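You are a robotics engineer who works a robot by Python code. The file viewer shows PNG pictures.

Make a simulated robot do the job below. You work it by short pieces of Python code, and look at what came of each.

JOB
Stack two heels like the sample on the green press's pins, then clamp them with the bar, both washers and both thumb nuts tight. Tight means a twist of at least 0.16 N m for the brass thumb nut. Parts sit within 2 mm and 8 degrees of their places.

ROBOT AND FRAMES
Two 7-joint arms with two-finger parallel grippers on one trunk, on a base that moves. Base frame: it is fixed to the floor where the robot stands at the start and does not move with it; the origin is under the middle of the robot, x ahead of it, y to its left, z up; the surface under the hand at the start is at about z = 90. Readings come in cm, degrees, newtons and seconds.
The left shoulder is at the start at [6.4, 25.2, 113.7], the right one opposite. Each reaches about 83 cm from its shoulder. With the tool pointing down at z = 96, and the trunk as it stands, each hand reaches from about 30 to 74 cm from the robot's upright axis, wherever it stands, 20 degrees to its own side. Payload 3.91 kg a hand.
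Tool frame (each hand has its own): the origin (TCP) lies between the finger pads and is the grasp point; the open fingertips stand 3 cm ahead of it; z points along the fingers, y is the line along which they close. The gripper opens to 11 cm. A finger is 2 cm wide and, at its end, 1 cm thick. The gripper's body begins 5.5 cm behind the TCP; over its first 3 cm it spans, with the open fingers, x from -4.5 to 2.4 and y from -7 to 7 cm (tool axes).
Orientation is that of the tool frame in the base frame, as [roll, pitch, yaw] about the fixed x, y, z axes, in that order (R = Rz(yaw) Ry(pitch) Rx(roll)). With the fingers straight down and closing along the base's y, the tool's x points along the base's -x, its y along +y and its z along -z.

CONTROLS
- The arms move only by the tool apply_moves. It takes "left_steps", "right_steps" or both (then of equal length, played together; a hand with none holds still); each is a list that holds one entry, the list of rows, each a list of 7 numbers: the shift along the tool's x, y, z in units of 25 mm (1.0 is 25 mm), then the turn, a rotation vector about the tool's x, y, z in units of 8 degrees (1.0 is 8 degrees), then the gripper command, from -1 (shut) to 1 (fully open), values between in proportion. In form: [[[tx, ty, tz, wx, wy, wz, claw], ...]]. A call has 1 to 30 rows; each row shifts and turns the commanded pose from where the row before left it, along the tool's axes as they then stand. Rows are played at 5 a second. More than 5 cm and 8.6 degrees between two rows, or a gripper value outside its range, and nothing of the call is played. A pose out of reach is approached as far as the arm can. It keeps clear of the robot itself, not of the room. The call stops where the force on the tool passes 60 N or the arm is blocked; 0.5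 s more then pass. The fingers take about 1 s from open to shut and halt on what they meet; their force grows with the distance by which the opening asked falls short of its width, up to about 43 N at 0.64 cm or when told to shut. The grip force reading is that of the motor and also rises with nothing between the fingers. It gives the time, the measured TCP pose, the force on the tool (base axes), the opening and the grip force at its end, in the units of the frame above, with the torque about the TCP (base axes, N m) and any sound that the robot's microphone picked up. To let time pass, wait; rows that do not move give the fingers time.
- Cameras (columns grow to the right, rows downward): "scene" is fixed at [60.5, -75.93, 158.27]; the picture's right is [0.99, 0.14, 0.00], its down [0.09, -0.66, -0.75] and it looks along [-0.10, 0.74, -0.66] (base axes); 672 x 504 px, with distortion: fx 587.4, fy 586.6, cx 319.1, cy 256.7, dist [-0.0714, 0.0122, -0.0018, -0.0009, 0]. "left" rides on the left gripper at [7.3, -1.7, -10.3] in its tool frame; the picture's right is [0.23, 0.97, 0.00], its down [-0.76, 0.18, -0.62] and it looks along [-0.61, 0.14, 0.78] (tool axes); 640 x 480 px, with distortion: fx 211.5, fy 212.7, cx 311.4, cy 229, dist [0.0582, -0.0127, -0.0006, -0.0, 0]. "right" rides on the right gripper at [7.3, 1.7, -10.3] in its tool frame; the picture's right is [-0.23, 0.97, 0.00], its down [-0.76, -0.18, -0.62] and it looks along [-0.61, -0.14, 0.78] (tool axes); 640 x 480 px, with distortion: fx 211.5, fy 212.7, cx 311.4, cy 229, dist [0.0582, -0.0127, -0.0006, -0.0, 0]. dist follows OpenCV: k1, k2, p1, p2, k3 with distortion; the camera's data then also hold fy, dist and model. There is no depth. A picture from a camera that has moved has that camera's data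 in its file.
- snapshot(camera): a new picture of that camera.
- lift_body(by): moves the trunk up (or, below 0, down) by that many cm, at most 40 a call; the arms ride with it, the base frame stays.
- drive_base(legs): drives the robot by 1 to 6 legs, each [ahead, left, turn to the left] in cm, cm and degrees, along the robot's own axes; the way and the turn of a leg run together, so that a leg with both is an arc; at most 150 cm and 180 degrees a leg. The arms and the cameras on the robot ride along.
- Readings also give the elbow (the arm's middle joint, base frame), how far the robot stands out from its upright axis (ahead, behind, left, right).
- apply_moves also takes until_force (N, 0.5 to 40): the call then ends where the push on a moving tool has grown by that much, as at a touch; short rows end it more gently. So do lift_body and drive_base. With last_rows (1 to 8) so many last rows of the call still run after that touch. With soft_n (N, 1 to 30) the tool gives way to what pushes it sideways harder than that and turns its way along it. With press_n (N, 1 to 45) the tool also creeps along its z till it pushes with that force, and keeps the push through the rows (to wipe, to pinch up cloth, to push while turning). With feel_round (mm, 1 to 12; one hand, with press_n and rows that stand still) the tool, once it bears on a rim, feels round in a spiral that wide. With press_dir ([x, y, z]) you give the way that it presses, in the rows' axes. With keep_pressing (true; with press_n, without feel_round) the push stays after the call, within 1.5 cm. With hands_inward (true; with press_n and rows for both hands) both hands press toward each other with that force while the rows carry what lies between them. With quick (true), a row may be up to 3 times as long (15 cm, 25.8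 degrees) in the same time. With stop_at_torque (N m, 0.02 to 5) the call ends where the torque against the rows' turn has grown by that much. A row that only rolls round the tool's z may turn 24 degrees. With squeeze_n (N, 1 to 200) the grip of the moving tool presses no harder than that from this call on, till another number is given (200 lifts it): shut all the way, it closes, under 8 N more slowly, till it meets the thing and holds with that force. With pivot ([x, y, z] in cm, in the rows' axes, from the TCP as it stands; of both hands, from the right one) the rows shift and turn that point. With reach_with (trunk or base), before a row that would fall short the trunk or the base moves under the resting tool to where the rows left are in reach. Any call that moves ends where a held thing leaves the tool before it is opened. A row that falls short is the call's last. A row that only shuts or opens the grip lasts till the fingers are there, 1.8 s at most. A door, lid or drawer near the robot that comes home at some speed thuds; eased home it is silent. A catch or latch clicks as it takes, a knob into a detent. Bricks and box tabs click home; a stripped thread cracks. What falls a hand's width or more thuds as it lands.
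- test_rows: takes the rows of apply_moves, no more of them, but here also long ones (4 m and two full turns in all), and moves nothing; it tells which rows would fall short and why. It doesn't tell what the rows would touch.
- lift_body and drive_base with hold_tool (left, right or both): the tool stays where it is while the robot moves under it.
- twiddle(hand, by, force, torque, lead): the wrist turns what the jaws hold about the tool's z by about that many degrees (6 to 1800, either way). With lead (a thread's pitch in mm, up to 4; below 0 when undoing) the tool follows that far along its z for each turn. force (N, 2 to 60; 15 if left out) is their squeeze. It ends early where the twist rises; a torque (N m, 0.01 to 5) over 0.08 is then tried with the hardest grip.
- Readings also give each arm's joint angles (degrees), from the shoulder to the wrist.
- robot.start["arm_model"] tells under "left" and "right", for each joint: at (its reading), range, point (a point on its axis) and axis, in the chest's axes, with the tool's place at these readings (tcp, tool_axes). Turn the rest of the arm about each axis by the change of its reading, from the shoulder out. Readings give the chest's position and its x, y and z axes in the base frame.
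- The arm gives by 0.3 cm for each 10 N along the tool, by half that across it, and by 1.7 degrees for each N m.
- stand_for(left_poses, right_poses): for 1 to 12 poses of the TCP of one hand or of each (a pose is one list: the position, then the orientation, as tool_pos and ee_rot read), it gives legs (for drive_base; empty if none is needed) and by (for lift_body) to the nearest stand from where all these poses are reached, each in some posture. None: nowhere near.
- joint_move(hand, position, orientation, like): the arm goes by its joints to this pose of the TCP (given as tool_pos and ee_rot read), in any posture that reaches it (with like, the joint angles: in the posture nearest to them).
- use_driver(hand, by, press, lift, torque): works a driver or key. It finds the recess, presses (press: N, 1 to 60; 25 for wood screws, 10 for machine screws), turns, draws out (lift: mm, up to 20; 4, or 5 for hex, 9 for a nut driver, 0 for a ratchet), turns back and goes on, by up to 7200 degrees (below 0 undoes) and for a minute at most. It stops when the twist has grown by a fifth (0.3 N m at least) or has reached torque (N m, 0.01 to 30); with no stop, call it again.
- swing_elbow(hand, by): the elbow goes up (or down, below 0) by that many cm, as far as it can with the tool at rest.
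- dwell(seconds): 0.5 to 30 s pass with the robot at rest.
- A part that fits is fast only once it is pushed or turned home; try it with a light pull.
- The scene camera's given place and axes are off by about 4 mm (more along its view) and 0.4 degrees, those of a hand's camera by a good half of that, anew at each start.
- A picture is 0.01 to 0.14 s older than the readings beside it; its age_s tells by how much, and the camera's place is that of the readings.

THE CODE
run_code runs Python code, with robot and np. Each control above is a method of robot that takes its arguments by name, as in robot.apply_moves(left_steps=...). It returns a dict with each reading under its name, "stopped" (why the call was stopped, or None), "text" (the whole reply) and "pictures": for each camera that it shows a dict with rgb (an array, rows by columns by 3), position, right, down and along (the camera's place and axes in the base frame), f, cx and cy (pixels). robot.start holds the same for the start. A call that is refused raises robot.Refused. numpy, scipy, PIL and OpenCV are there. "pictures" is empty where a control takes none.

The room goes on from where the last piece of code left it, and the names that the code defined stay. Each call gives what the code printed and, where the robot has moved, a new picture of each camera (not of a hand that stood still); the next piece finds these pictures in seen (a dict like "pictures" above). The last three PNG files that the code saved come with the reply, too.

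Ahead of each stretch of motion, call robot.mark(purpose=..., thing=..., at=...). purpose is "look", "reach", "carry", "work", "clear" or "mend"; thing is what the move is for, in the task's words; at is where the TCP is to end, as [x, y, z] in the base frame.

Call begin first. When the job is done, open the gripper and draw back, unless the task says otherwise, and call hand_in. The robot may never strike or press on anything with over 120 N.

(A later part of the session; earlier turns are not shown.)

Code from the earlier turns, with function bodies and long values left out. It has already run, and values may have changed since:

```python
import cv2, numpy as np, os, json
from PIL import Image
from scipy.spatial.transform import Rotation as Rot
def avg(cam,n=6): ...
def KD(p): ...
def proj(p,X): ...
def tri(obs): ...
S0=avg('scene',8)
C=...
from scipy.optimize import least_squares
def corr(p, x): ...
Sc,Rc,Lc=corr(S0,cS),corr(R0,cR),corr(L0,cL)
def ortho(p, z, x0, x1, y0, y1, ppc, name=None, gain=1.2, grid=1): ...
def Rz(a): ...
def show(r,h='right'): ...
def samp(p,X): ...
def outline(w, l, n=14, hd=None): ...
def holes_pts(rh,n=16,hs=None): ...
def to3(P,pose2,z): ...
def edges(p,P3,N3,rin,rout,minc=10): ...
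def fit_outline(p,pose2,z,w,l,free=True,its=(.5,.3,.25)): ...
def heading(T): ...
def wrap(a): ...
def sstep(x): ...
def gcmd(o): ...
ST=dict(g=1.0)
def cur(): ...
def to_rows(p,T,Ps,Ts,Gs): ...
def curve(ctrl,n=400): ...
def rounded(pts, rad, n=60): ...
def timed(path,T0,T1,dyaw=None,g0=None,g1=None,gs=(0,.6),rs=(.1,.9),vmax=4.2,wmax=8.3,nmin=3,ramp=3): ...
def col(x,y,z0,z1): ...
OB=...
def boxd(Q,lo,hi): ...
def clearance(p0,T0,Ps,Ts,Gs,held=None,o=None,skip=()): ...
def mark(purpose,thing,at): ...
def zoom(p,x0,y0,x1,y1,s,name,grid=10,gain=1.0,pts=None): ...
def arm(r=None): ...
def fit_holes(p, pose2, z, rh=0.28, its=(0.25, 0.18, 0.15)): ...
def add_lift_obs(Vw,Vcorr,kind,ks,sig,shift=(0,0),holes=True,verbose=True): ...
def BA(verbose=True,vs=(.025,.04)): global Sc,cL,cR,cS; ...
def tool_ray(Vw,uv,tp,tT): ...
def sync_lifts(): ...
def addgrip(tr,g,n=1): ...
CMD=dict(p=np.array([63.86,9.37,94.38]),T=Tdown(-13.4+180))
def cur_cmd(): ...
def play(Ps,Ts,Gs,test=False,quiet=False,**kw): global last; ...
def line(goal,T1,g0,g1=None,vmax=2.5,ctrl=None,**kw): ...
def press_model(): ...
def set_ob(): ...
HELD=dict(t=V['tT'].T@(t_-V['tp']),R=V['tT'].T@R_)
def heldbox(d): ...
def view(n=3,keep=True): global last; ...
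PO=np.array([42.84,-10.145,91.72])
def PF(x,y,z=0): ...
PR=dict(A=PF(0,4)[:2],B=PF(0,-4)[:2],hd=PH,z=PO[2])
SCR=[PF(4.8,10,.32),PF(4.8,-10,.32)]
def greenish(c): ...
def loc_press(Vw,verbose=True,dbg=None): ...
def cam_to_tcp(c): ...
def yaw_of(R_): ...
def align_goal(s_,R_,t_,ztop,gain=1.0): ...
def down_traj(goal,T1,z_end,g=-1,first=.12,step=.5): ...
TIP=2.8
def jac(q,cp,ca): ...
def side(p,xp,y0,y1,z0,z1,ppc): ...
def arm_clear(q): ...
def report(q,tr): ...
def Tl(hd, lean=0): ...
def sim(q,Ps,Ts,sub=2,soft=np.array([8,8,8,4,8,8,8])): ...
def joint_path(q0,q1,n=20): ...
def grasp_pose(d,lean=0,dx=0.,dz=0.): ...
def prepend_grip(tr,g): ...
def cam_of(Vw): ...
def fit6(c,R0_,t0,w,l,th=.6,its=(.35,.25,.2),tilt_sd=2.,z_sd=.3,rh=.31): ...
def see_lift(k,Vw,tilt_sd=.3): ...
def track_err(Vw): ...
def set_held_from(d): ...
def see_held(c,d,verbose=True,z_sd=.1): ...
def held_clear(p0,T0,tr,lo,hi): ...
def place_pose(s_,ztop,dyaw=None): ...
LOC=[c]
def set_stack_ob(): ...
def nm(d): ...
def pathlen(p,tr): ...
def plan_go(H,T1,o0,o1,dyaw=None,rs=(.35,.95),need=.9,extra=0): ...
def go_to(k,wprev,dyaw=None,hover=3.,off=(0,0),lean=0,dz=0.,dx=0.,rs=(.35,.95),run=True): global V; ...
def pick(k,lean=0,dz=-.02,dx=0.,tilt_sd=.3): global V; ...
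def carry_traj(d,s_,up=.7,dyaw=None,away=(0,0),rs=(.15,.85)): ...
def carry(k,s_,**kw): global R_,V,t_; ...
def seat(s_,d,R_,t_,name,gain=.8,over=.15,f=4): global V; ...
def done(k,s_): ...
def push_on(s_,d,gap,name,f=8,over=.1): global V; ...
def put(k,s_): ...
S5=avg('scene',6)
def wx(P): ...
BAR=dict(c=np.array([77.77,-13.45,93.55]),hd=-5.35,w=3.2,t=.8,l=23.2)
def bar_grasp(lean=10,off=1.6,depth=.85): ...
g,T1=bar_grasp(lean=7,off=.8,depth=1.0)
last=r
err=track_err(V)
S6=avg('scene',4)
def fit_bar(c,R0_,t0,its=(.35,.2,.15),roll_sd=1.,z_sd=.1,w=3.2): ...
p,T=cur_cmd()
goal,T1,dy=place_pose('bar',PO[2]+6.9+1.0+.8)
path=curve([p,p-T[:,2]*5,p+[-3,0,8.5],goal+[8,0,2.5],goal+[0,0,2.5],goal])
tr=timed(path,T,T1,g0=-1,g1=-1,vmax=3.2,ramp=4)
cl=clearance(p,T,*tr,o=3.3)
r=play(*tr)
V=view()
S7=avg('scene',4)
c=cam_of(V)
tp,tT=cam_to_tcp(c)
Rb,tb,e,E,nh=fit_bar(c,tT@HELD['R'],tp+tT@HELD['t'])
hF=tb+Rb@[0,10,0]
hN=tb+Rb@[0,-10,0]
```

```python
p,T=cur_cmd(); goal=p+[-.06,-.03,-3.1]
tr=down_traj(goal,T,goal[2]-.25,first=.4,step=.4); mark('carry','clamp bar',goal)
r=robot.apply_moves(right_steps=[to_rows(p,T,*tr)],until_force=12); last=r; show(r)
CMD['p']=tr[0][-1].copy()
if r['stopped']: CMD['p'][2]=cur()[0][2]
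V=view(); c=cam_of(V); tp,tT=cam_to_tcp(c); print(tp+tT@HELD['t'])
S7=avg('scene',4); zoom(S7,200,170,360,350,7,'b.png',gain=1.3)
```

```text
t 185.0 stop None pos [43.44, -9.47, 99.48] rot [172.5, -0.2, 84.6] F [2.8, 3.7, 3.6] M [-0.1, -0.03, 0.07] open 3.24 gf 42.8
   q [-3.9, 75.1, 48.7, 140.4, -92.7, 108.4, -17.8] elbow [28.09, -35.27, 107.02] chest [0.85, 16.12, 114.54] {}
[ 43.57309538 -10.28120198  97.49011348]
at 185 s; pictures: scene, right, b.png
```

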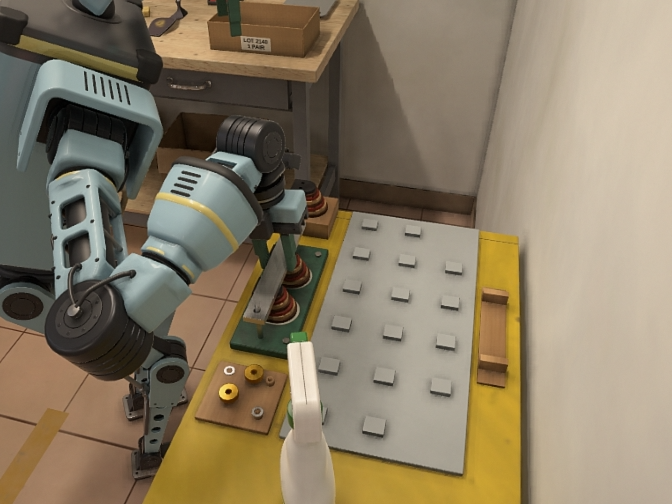

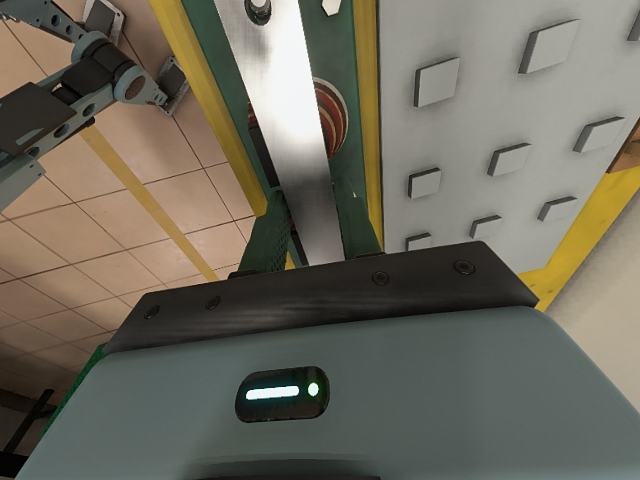

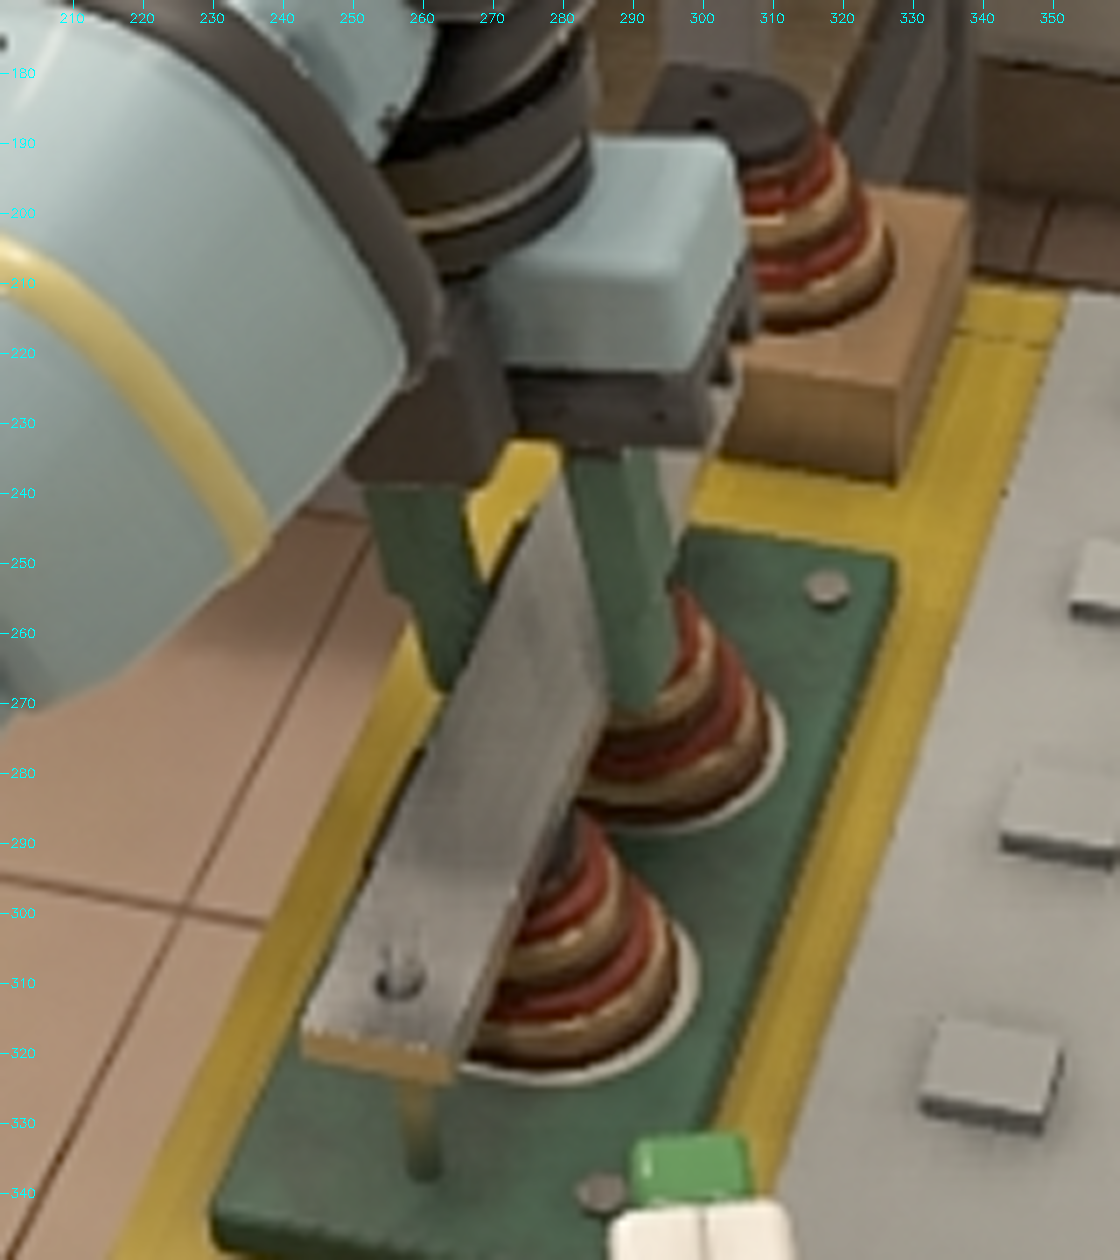

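```python
def fit_ring(c,ctr,z,r0,inward=False,its=(.25,.15,.1),n=32,amask=None,minc=8):
    a=np.arange(n)*2*np.pi/n; u=np.c_[np.cos(a),np.sin(a),np.zeros(n)]; ctr=np.r_[ctr[:2],z]; r_=r0; sg=-1 if inward else 1
    for rr in its:
        P3=ctr+u*r_; t=edges(c,P3,sg*u,min(rr,.16),rr,minc=minc); ok=~np.isnan(t)
        if amask is not None: ok&=amask(u)
        E=(P3+sg*u*np.nan_to_num(t)[:,None])[ok]
        s=least_squares(lambda y:np.r_[np.linalg.norm(E[:,:2]-y[:2],axis=1)-y[2],(y[2]-r0)*.3],[ctr[0],ctr[1],r_],loss='cauchy',f_scale=.015)
        ctr=np.r_[s.x[:2],z]; r_=s.x[2]
    return ctr,r_,np.median(np.abs(s.fun)),E
print([ (i,np.round(c['position']).tolist()) for i,c in enumerate(LOC)])
use=[c for c in LOC if c['position'][1]<-14]
parts={'wflat':(np.array([39.5,-26.4,91.1]),.8,False),'wpeg':(np.array([45.25,-33.15,91.8]),.8,False),'nut1':(np.array([40.7,-30.85,92.3]),.4,True),'nut2':(np.array([43.4,-27.1,92.3]),.4,True)}
PART={}
for k,(X0_,r0,inw) in parts.items():
    obs=[];rs_=[]
    for c in use:
        uv=proj(c,X0_)
        if not(20<uv[0]<618 and 18<uv[1]<225): continue
        ctr,r_,e,E=fit_ring(c,X0_,X0_[2],r0,inw)
        if e<.025: obs.append((c,proj(c,ctr))); rs_.append(r_)
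    obs.append((Sc,np.array(C[k]['S'])-[.3,.2]))
    X_,res_=tri(obs); PART[k]=X_; print(k,np.round(X_,2),len(obs),'r',np.round(np.median(rs_),3),'res',np.abs(res_).max(0))
c=use[3]
Image.fromarray(np.hstack([ortho(c,90.95,36,49,-37,-23,56),ortho(c,PART['nut2'][2],36,49,-37,-23,56)])).save('a.png')
zoom(use[1],440,10,640,190,7,'b.png',gain=1.2)
```

```text
[(0, [54.0, -17.0, 107.0]), (1, [54.0, -17.0, 103.0]), (2, [50.0, -9.0, 110.0]), (3, [50.0, -9.0, 105.0]), (4, [50.0, -17.0, 110.0]), (5, [50.0, -17.0, 105.0]), (6, [50.0, -9.0, 110.0]), (7, [50.0, -9.0, 106.0]), (8, [49.0, -17.0, 110.0]), (9, [50.0, -16.0, 106.0]), (10, [50.0, -9.0, 110.0]), (11, [50.0, -9.0, 107.0]), (12, [49.0, -17.0, 110.0]), (13, [50.0, -16.0, 107.0]), (14, [50.0, -8.0, 110.0]), (15, [50.0, -9.0, 108.0]), (16, [49.0, -16.0, 110.0]), (17, [50.0, -17.0, 107.0]), (18, [50.0, -9.0, 110.0]), (19, [50.0, -9.0, 108.0]), (20, [49.0, -17.0, 110.0]), (21, [50.0, -17.0, 108.0]), (22, [50.0, -8.0, 110.0]), (23, [50.0, -9.0, 109.0]), (24, [49.0, -16.0, 110.0]), (25, [49.0, -16.0, 109.0]), (26, [50.0, -9.0, 110.0]), (27, [50.0, -9.0, 109.0]), (28, [49.0, -17.0, 110.0]), (29, [49.0, -17.0, 109.0])]
wflat [ 39.47 -26.47  91.02] 15 r 0.757 res [0.8 0.5]
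wpeg [ 45.15 -33.25  91.77] 4 r 0.78 res [0.4 0.5]
nut1 [ 40.63 -30.92  92.3 ] 17 r 0.438 res [0.5 0.2]
nut2 [ 43.33 -27.15  92.29] 17 r 0.444 res [1.1 0.3]
at 185 s; pictures: a.png, b.png
```

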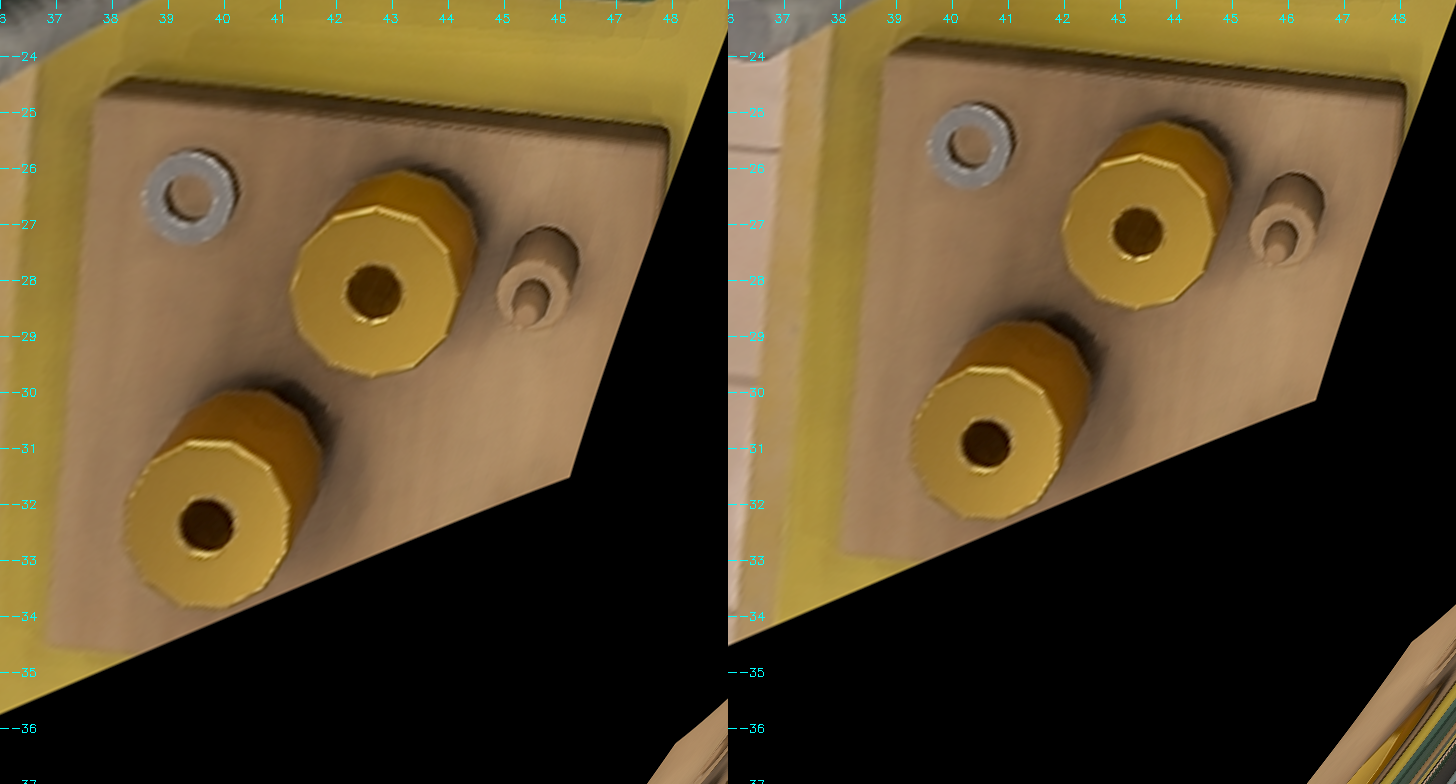

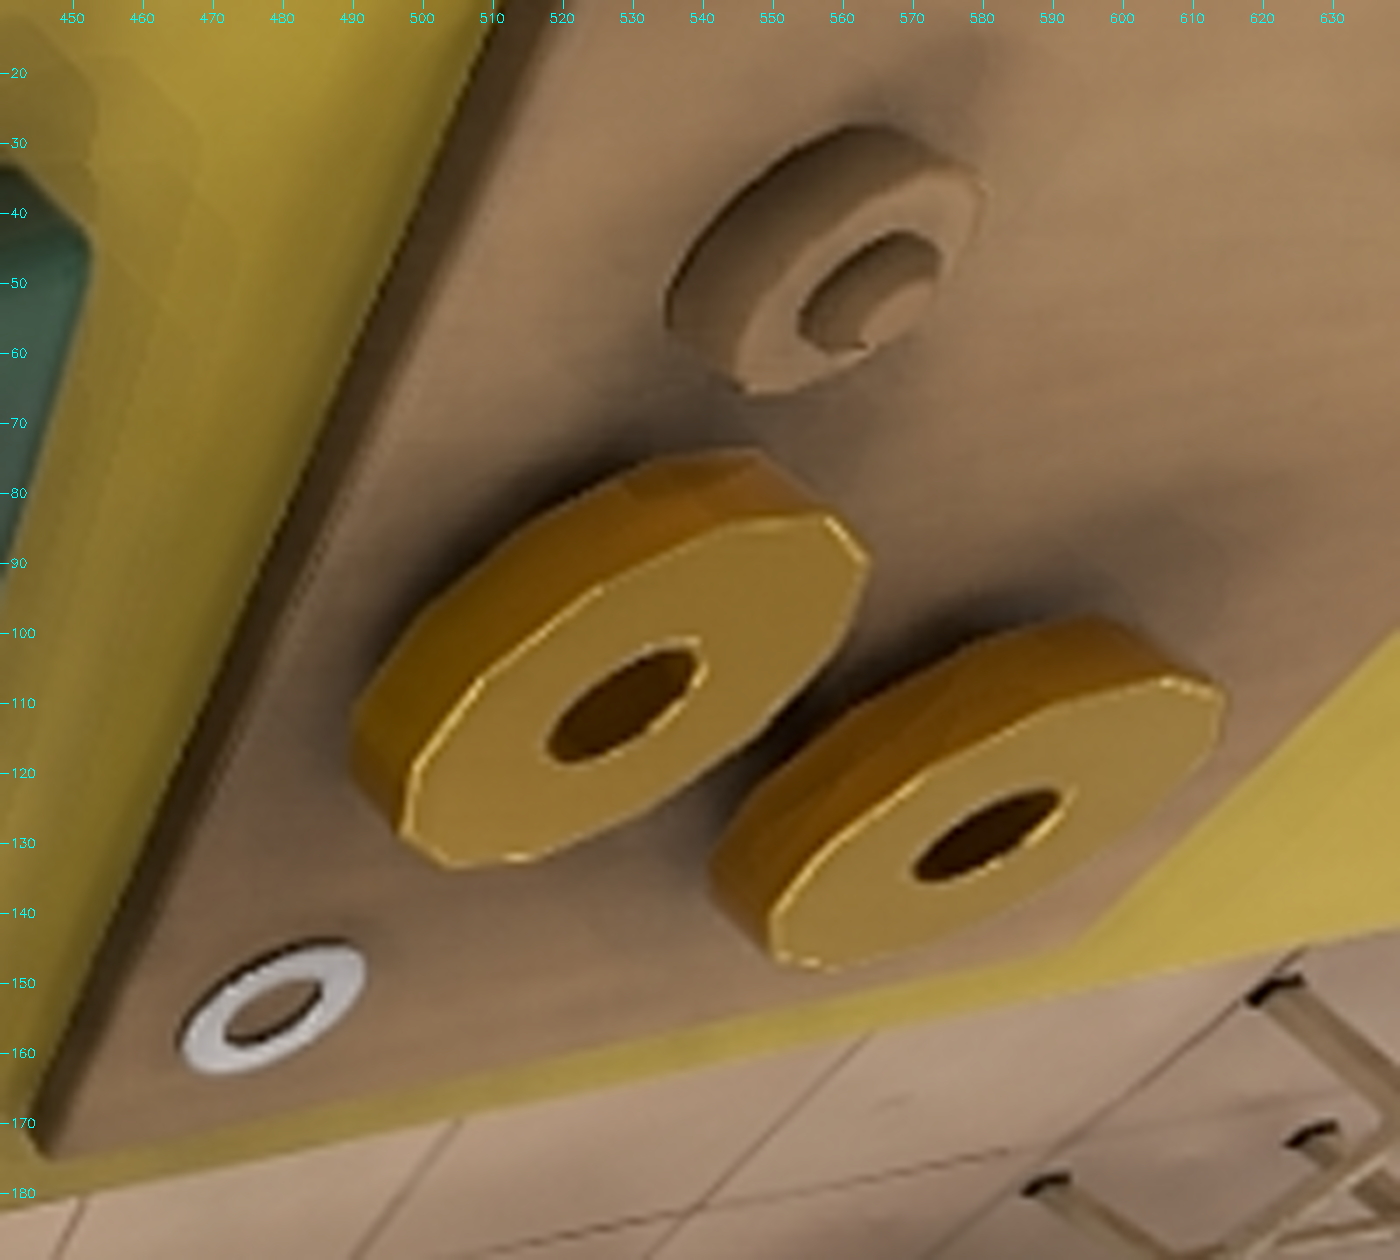

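```python
ZB=PO[2]+4.8+1.0
OB['bar']=(np.array([PF(.81+x,y,z) for x in(-1.6,0,1.6) for y in np.arange(-11.6,11.7,.8) for z in(4.8,5.8)]),0.)
for k in('nut1','nut2'): OB[k]=(np.array([np.r_[PART[k][:2]+1.4*np.array([np.cos(a),np.sin(a)]),92.3] for a in np.arange(12)*np.pi/6]),0.)
OB['peg']=(col(46.2,-27.6,91,92.2),.65)
HW=22.
g=PART['wpeg']+[0,0,TIP-.35]; H=g+[0,0,3.2]; T1=Tl(HW)
tr,cl=plan_go(H,T1,4.2,2.9,rs=(.25,.9)); rep=report(last['right_joint angles'],tr)[0]; print(len(tr[0]),cl,play(*tr,test=True),rep,np.round(tr[0],1))
assert float(rep.split()[1])>2.2
mark('reach','washer',H); r=play(*prepend_grip(tr,gcmd(4.2))); V=view(); c=cam_of(V)
ctr,r_,e,E=fit_ring(c,PART['wpeg'],PART['wpeg'][2],.83); print(ctr,r_,e)
zoom(V,250,120,370,230,10,'a.png',gain=1.2,pts=proj(c,E)); S7=avg('scene',4); zoom(S7,200,170,360,350,7,'b.png',gain=1.3)
```

```text
13 {'studN': 1.8, 'pinsA': 1.7, 'pinsB': 3.0, 'bottle': 3.0, 'stackA': 0.4, 'stackB': 1.8, 'bar': 0.4, 'nut1': 2.7, 'nut2': 3.4, 'peg': 3.3} every row is in reach bottle 4.2 sw 97 q [-57, 59, 92, 110, -91, 98, -6] margin 4(j4) [[ 43.4  -9.5 100.3]
 [ 43.5 -10.8 102.5]
 [ 43.7 -14.2 103.8]
 [ 43.9 -16.5 104. ]
 [ 44.1 -18.9 104. ]
 [ 44.3 -21.2 103.9]
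 [ 44.4 -23.5 103.5]
 [ 44.6 -25.8 103. ]
 [ 44.8 -28.  102.3]
 [ 44.9 -30.2 101.3]
 [ 45.  -31.8 100.1]
 [ 45.1 -33.   98.5]
 [ 45.2 -33.3  97.4]]
t 189.1 stop None pos [45.04, -33.25, 97.41] rot [-179.9, -0.1, 21.9] F [0.6, 0.1, 0.1] M [-0.01, 0.03, 0.03] open 2.91 gf 0.1
   q [-45.5, 58.4, 87.4, 110.0, -94.4, 104.6, -6.2] elbow [15.69, -38.37, 109.03] chest [0.89, 16.11, 114.29] {}
   meas-cmd [-0.11  0.   -0.01] [ 0.13 -0.06 -0.1 ]
[ 45.29598261 -33.14886701  91.76500726] 0.7820930556937459 0.011052909033098857
at 189 s; pictures: scene, right, a.png, b.png
```

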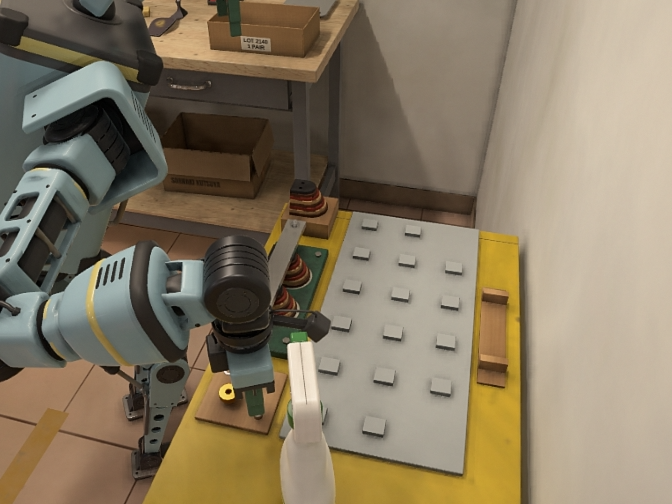

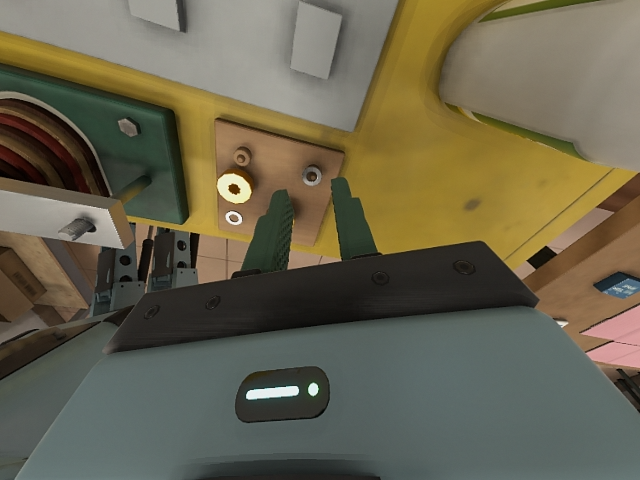

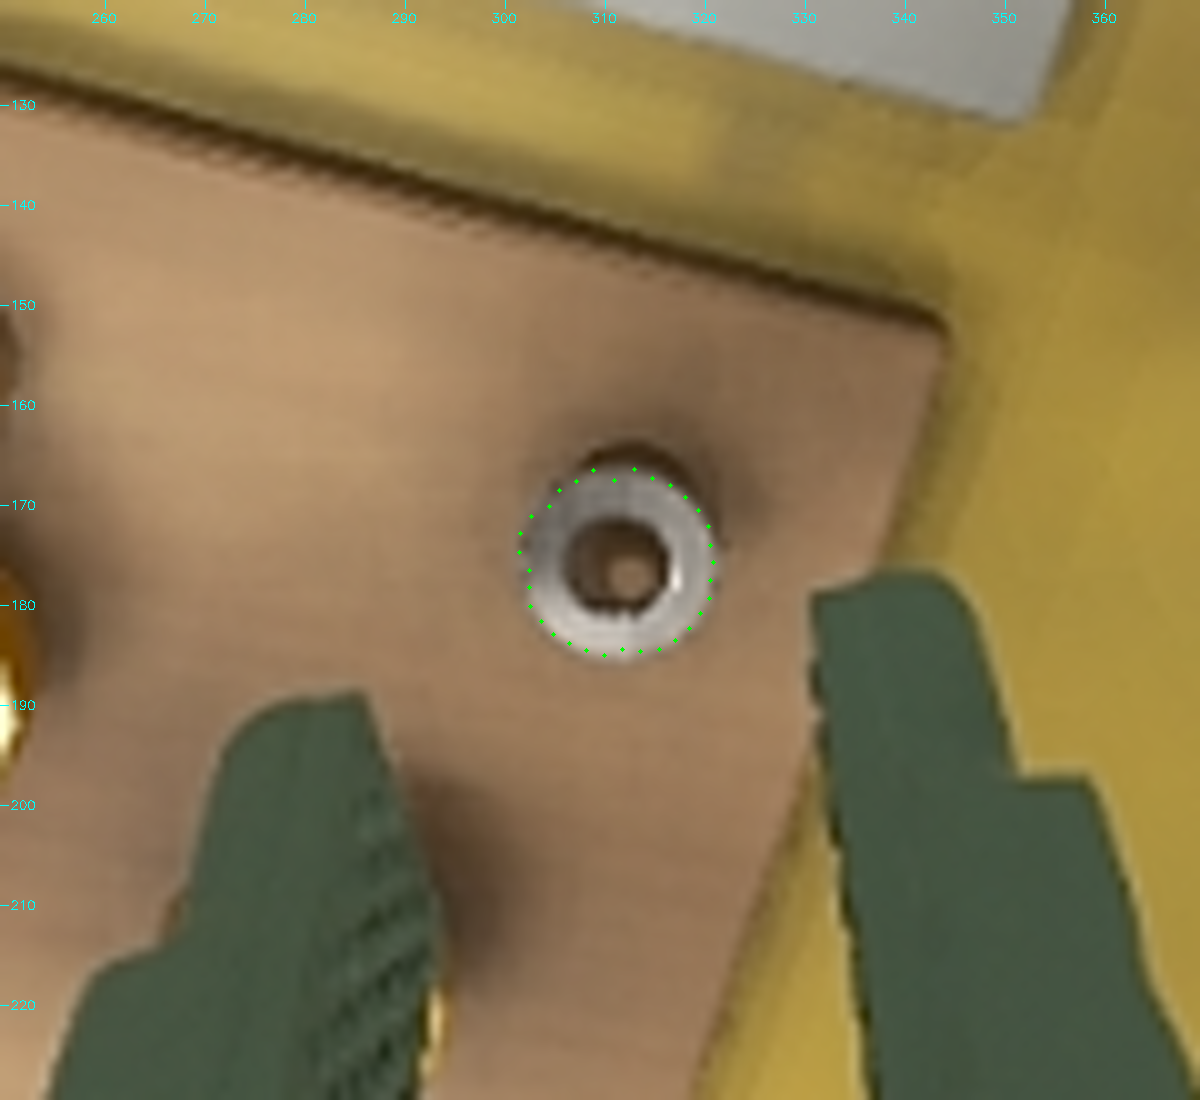

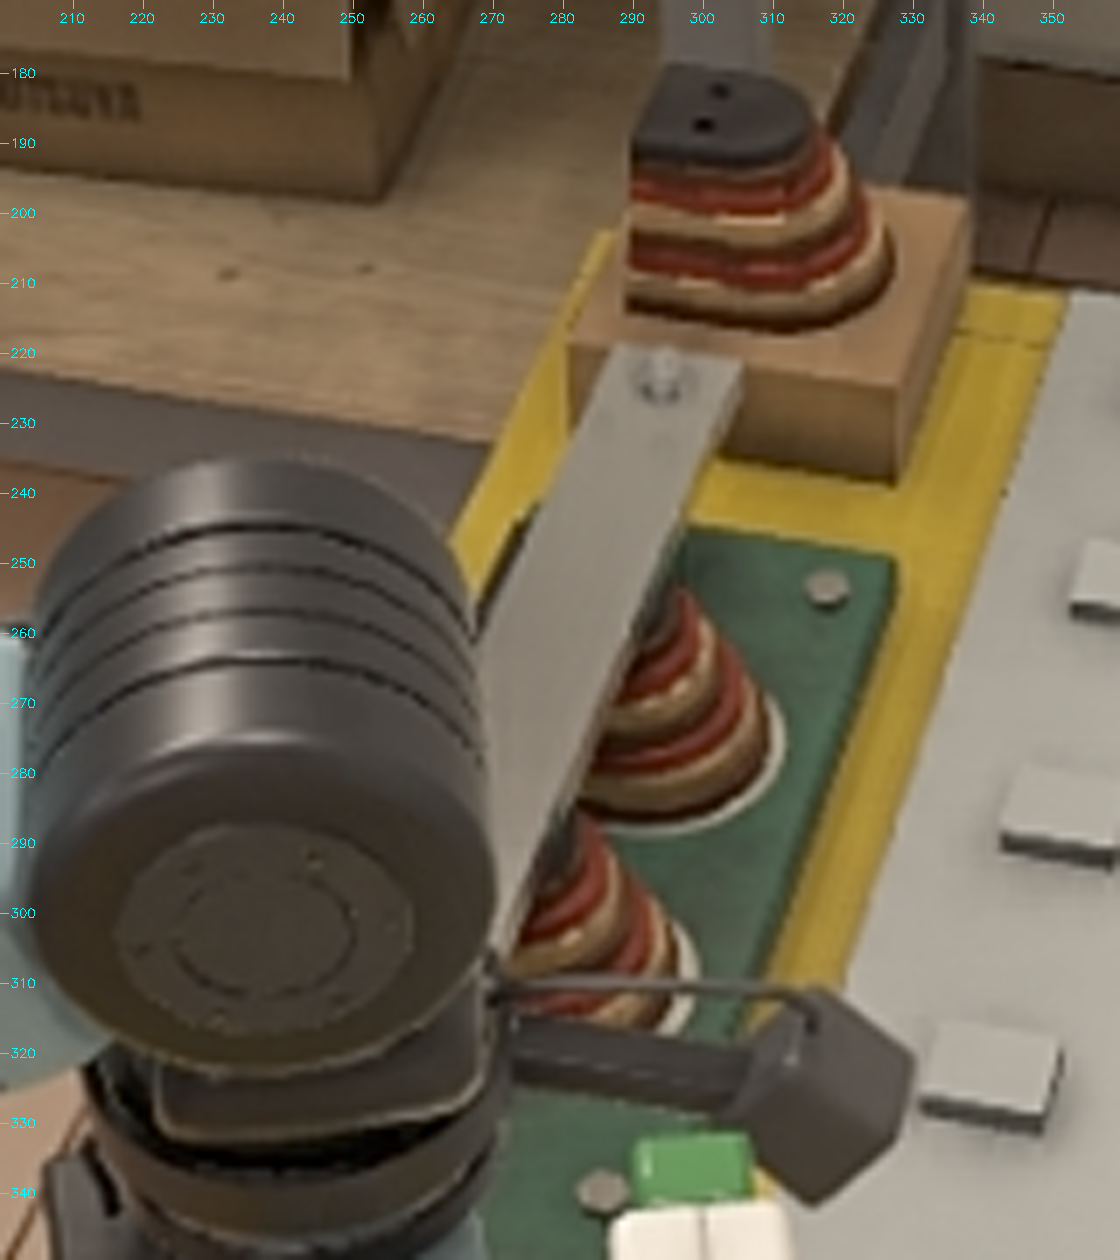

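```python
tp,tT=cam_to_tcp(c)
for k,r0,inw in(('nut2',.44,True),('wflat',.8,False),('wpeg',.45,True)):
    cc,r_,e,E=fit_ring(c,PART[k]+[.1,.05,0],PART[k][2],r0,inw); print(k,np.round(cc-PART[k],2),round(r_,2),round(e,3))
rel=ctr-tp; print('rel',rel,'tp',tp,CMD['p'])
goal=CMD['p']+[rel[0]*.7,rel[1]*.7,0]; goal[2]=PART['wpeg'][2]+TIP-.33
tr=addgrip(line(goal,Tl(HW),ST['g'],vmax=1.3,ctrl=[goal+[0,0,2.5],goal+[0,0,1.5]],rs=(0,.6)),-1)
mark('reach','washer',goal); r=play(*tr,squeeze_n=20); V=view(); c=cam_of(V)
zoom(V,260,150,360,240,12,'a.png',gain=1.3)
```

```text
nut2 [0.18 0.03 0.  ] 0.45 0.014
wflat [0.14 0.03 0.  ] 0.78 0.011
wpeg [0.13 0.11 0.  ] 0.44 0.008
rel [ 0.28685435  0.03629045 -5.55148895] tp [ 45.00912826 -33.18515746  97.31649621] [ 45.15386802 -33.25371291  97.41500726]
t 191.8 stop None pos [45.06, -33.39, 94.22] rot [-179.9, 0.0, 22.0] F [0.0, 0.6, 0.4] M [0.03, -0.01, 0.02] open 1.42 gf 16.2
   q [-45.4, 57.5, 82.0, 109.8, -96.4, 99.7, -6.8] elbow [14.85, -38.23, 108.63] chest [0.9, 16.1, 114.29] {}
   meas-cmd [-0.29 -0.16 -0.02] [0.09 0.04 0.  ]
at 192 s; pictures: scene, right, a.png
```

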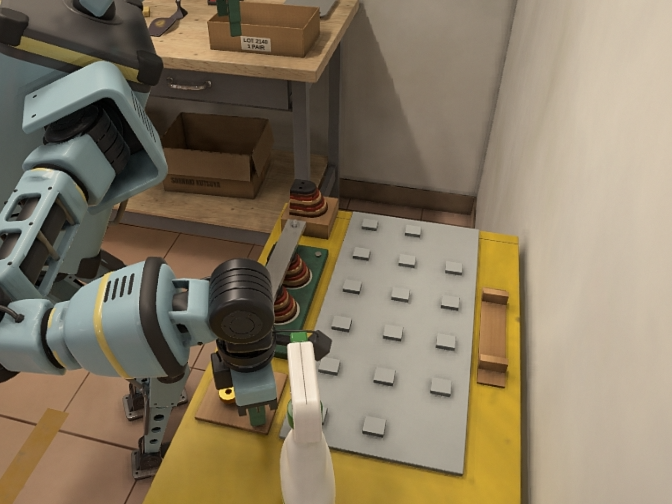

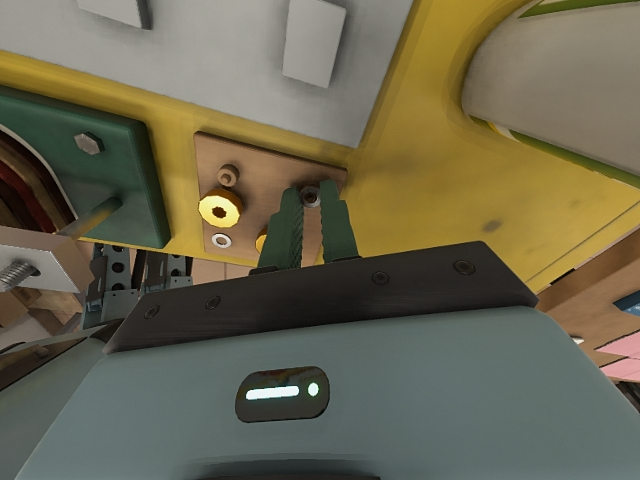

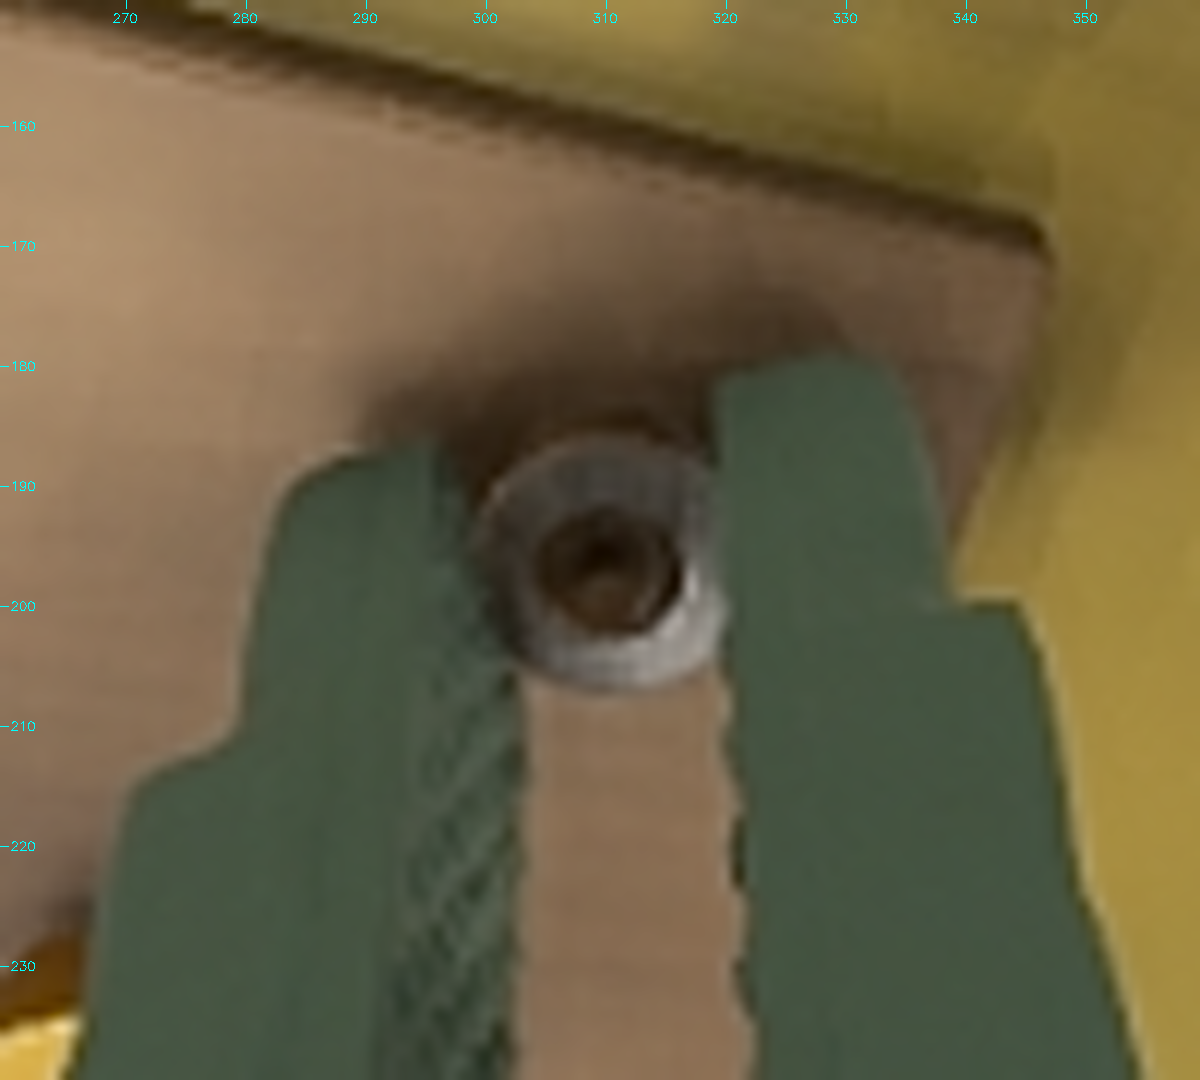

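```python
def loc_tray(Vw,ks=('nut2','wflat','nut1'),verbose=True):
    c=cam_of(Vw); obs=[]
    for k in ks:
        r0,inw=(.44,True) if k[0]=='n' else (.79,False)
        cc,r_,e,E=fit_ring(c,PART[k],PART[k][2],r0,inw)
        if e<.025 and np.linalg.norm(cc-PART[k])<.4: obs.append((PART[k],proj(c,cc)))
    Sx=SCR[1]; g=np.arange(-1.1,1.11,.03); XX,YY=np.meshgrid(g,g); Q=Sx+np.stack([XX,YY,0*XX],-1); red=samp(c,Q)[...,0]
    bg=np.median(red[np.hypot(XX,YY)>.95]); fg=np.median(red[np.hypot(XX,YY)<.25]); n,lab=cv2.connectedComponents((red>(bg+fg)/2).astype(np.uint8)); m=lab==lab[len(g)//2,len(g)//2]
    if fg>bg+15 and .7<m.sum()*.03**2<1.05: obs.append((Sx,proj(c,Q[m].mean(0))))
    f=lambda x: np.r_[np.concatenate([(proj(corr(c,x),X_)-uv)/.4 for X_,uv in obs]),x[:3]/.1,x[3:]/.1]
    s=least_squares(f,np.zeros(6)); c2=corr(c,s.x)
    if verbose: print('tray fit',len(obs),np.round(c2['position']-c['position'],2),np.round(s.fun[:-6]*.4,1))
    return c2
c=loc_tray(V,('nut2','wflat')); tp,tT=cam_to_tcp(c)
cc,r_,e,E=fit_ring(c,tp*[1,1,0],PART['wpeg'][2],.44,True); HELD['t']=tT.T@(cc-tp); HELD['R']=tT.T@Rz(HW); print('in tool',HELD['t'],r_,e,'tp',tp)
ZS=PO[2]+6.88; STUD=dict(F=PF(.81,10,6.88),N=PF(.81,-10,6.88))
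def carry_small(s_,th,name,hd=HW,up=.8,rad=.85):
    p,T=cur_cmd(); T1=Tl(hd); goal=STUD[s_]+[0,0,th+up]-T1@HELD['t']
    for h in(1,2,3,4.5):
        path=curve([p,p+[0,0,3],p+[0,0,5],np.r_[p[:2],goal[2]+h+1],goal+[0,0,h+1],goal+[0,0,h*.6],goal]); tr=timed(path,T,T1,g0=-1,g1=-1,vmax=3.6,ramp=4)
        cl=clearance(p,T,*tr,o=2*rad); hc=held_clear(p,T,tr,(-rad,-rad,-th),(rad,rad,0)); cl.update(hc)
        if all(v>=(.35 if k.endswith('stud'+s_) else .9) for k,v in cl.items() if 'nut' not in k and 'peg' not in k): break
    else: raise RuntimeError(cl)
    t=play(*tr,test=True); rep=report(last['right_joint angles'],tr)[0]; print(len(tr[0]),cl,t,rep); assert t=='every row is in reach' and float(rep.split()[1])>2.2
    mark('carry',name,goal); r=play(*tr); assert not r['stopped']; return goal
goal=carry_small('F',.16,'washer'); print(arm_clear(last['right_joint angles']))
```

```text
tray fit 3 [-0.06  0.02 -0.09] [-0.2  0.2 -0.1 -0.2  0.2 -0.1]
in tool [ 0.17181759 -0.0724909   2.39991699] 0.478974634821453 0.018503450683844846 tp [ 45.02163813 -33.36559295  94.16495359]
14 {'studN': 1.0, 'studF': 0.6, 'pinsA': 3.9, 'bottle': 2.9, 'stackA': 3.3, 'stackB': 3.8, 'bar': 1.6, 'nut1': 1.9, 'nut2': 2.9, 'peg': 2.7, 'held-studN': 1.6, 'held-studF': 0.4, 'held-bar': 1.9} every row is in reach bottle 4.1 sw 96 q [-56, 101, 98, 132, -79, 100, 59] margin 8(j6)
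t 195.1 stop None pos [44.3, -0.32, 102.13] rot [-179.9, 0.0, 22.0] F [0.7, -0.3, -1.0] M [-0.02, 0.0, -0.02] open 1.42 gf 16.6
   q [-42.8, 100.5, 83.9, 132.3, -77.9, 97.6, 59.2] elbow [36.69, -29.75, 116.29] chest [0.9, 16.1, 114.28] {}
   meas-cmd [-0.15  0.08  0.17] [0.09 0.04 0.  ]
(np.float64(11.772326122239555), np.float64(93.34008604744787), array([ 36.71151725, -29.91454353, 116.18607668]))
at 195 s; pictures: scene, right
```

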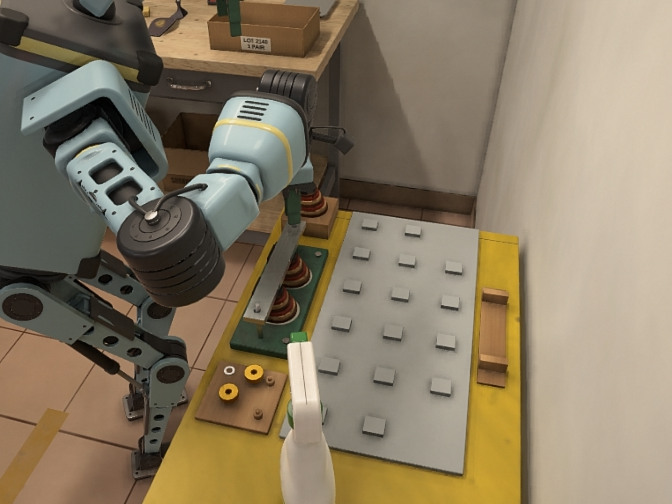

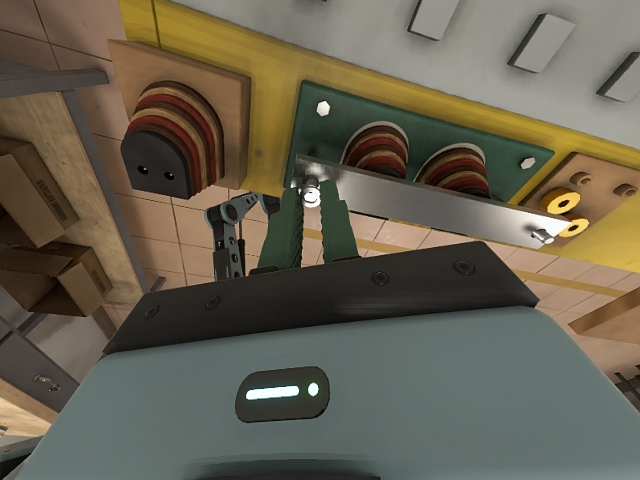

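```python
mark('carry','washer',goal)
r=robot.swing_elbow(hand='right',by=20); last=r; show(r); print(arm_clear(r['right_joint angles']))
import inspect
_outline=outline
def loc_press2(Vw,dbg=None):
    # with the bar on, only the round ends of the white marks count
    global outline
    def o2(w,l,n=14,hd=None):
        P,N,K=_outline(w,l,n=30); m=(K==2)&(P[:,0]>3.0); return P[m],N[m],K[m]
    outline=o2
    try: return loc_press(Vw,dbg=dbg)
    finally: outline=_outline
V=view(); c=loc_press2(V,dbg='b.png'); tp,tT=cam_to_tcp(c); w0=tp+tT@HELD['t']
cc,r_,e,E=fit_ring(c,w0,w0[2],.45,True,its=(.15,.1,.1)); print('washer',np.round(w0,2),np.round(cc,2),r_,e,'stud',np.round(STUD['F'],2),'seen-cmd',tp-CMD['p'])
a=np.arange(16)*np.pi/8; u=np.c_[np.cos(a),np.sin(a),0*a]
zoom(V,280,160,345,220,18,'a.png',gain=1.,pts=proj(c,np.r_[E,STUD['F']+u*.3]))
zoom(V,280,160,345,220,18,'c.png',gain=.7)
```

```text
t 197.9 stop None pos [44.28, -0.35, 102.12] rot [-179.9, 0.0, 22.0] F [-0.1, -0.5, -0.2] M [-0.01, 0.0, 0.01] open 1.42 gf 16.5
   q [19.0, 135.0, 2.7, 132.4, -57.6, 56.6, 42.6] elbow [30.43, -22.92, 136.42] chest [0.95, 16.12, 114.43] {}
(np.float64(27.312704750785564), np.float64(46.63114510193908), array([ 30.63624823, -23.23125695, 136.51080191]))
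press fit [ 0.006 -0.014  0.012  0.025 -0.085 -0.072] edges 77 med 0.006 screws [-0.04 -0.03 -0.15 -0.17]
washer [44.34 -0.24 99.55] [44.38 -0.32 99.55] 0.4544164245490464 0.012785501147890344 stud [44.58 -0.26 98.6 ] seen-cmd [-0.23356408  0.0209167  -0.00764915]
at 198 s; pictures: scene, b.png, a.png, c.png
```

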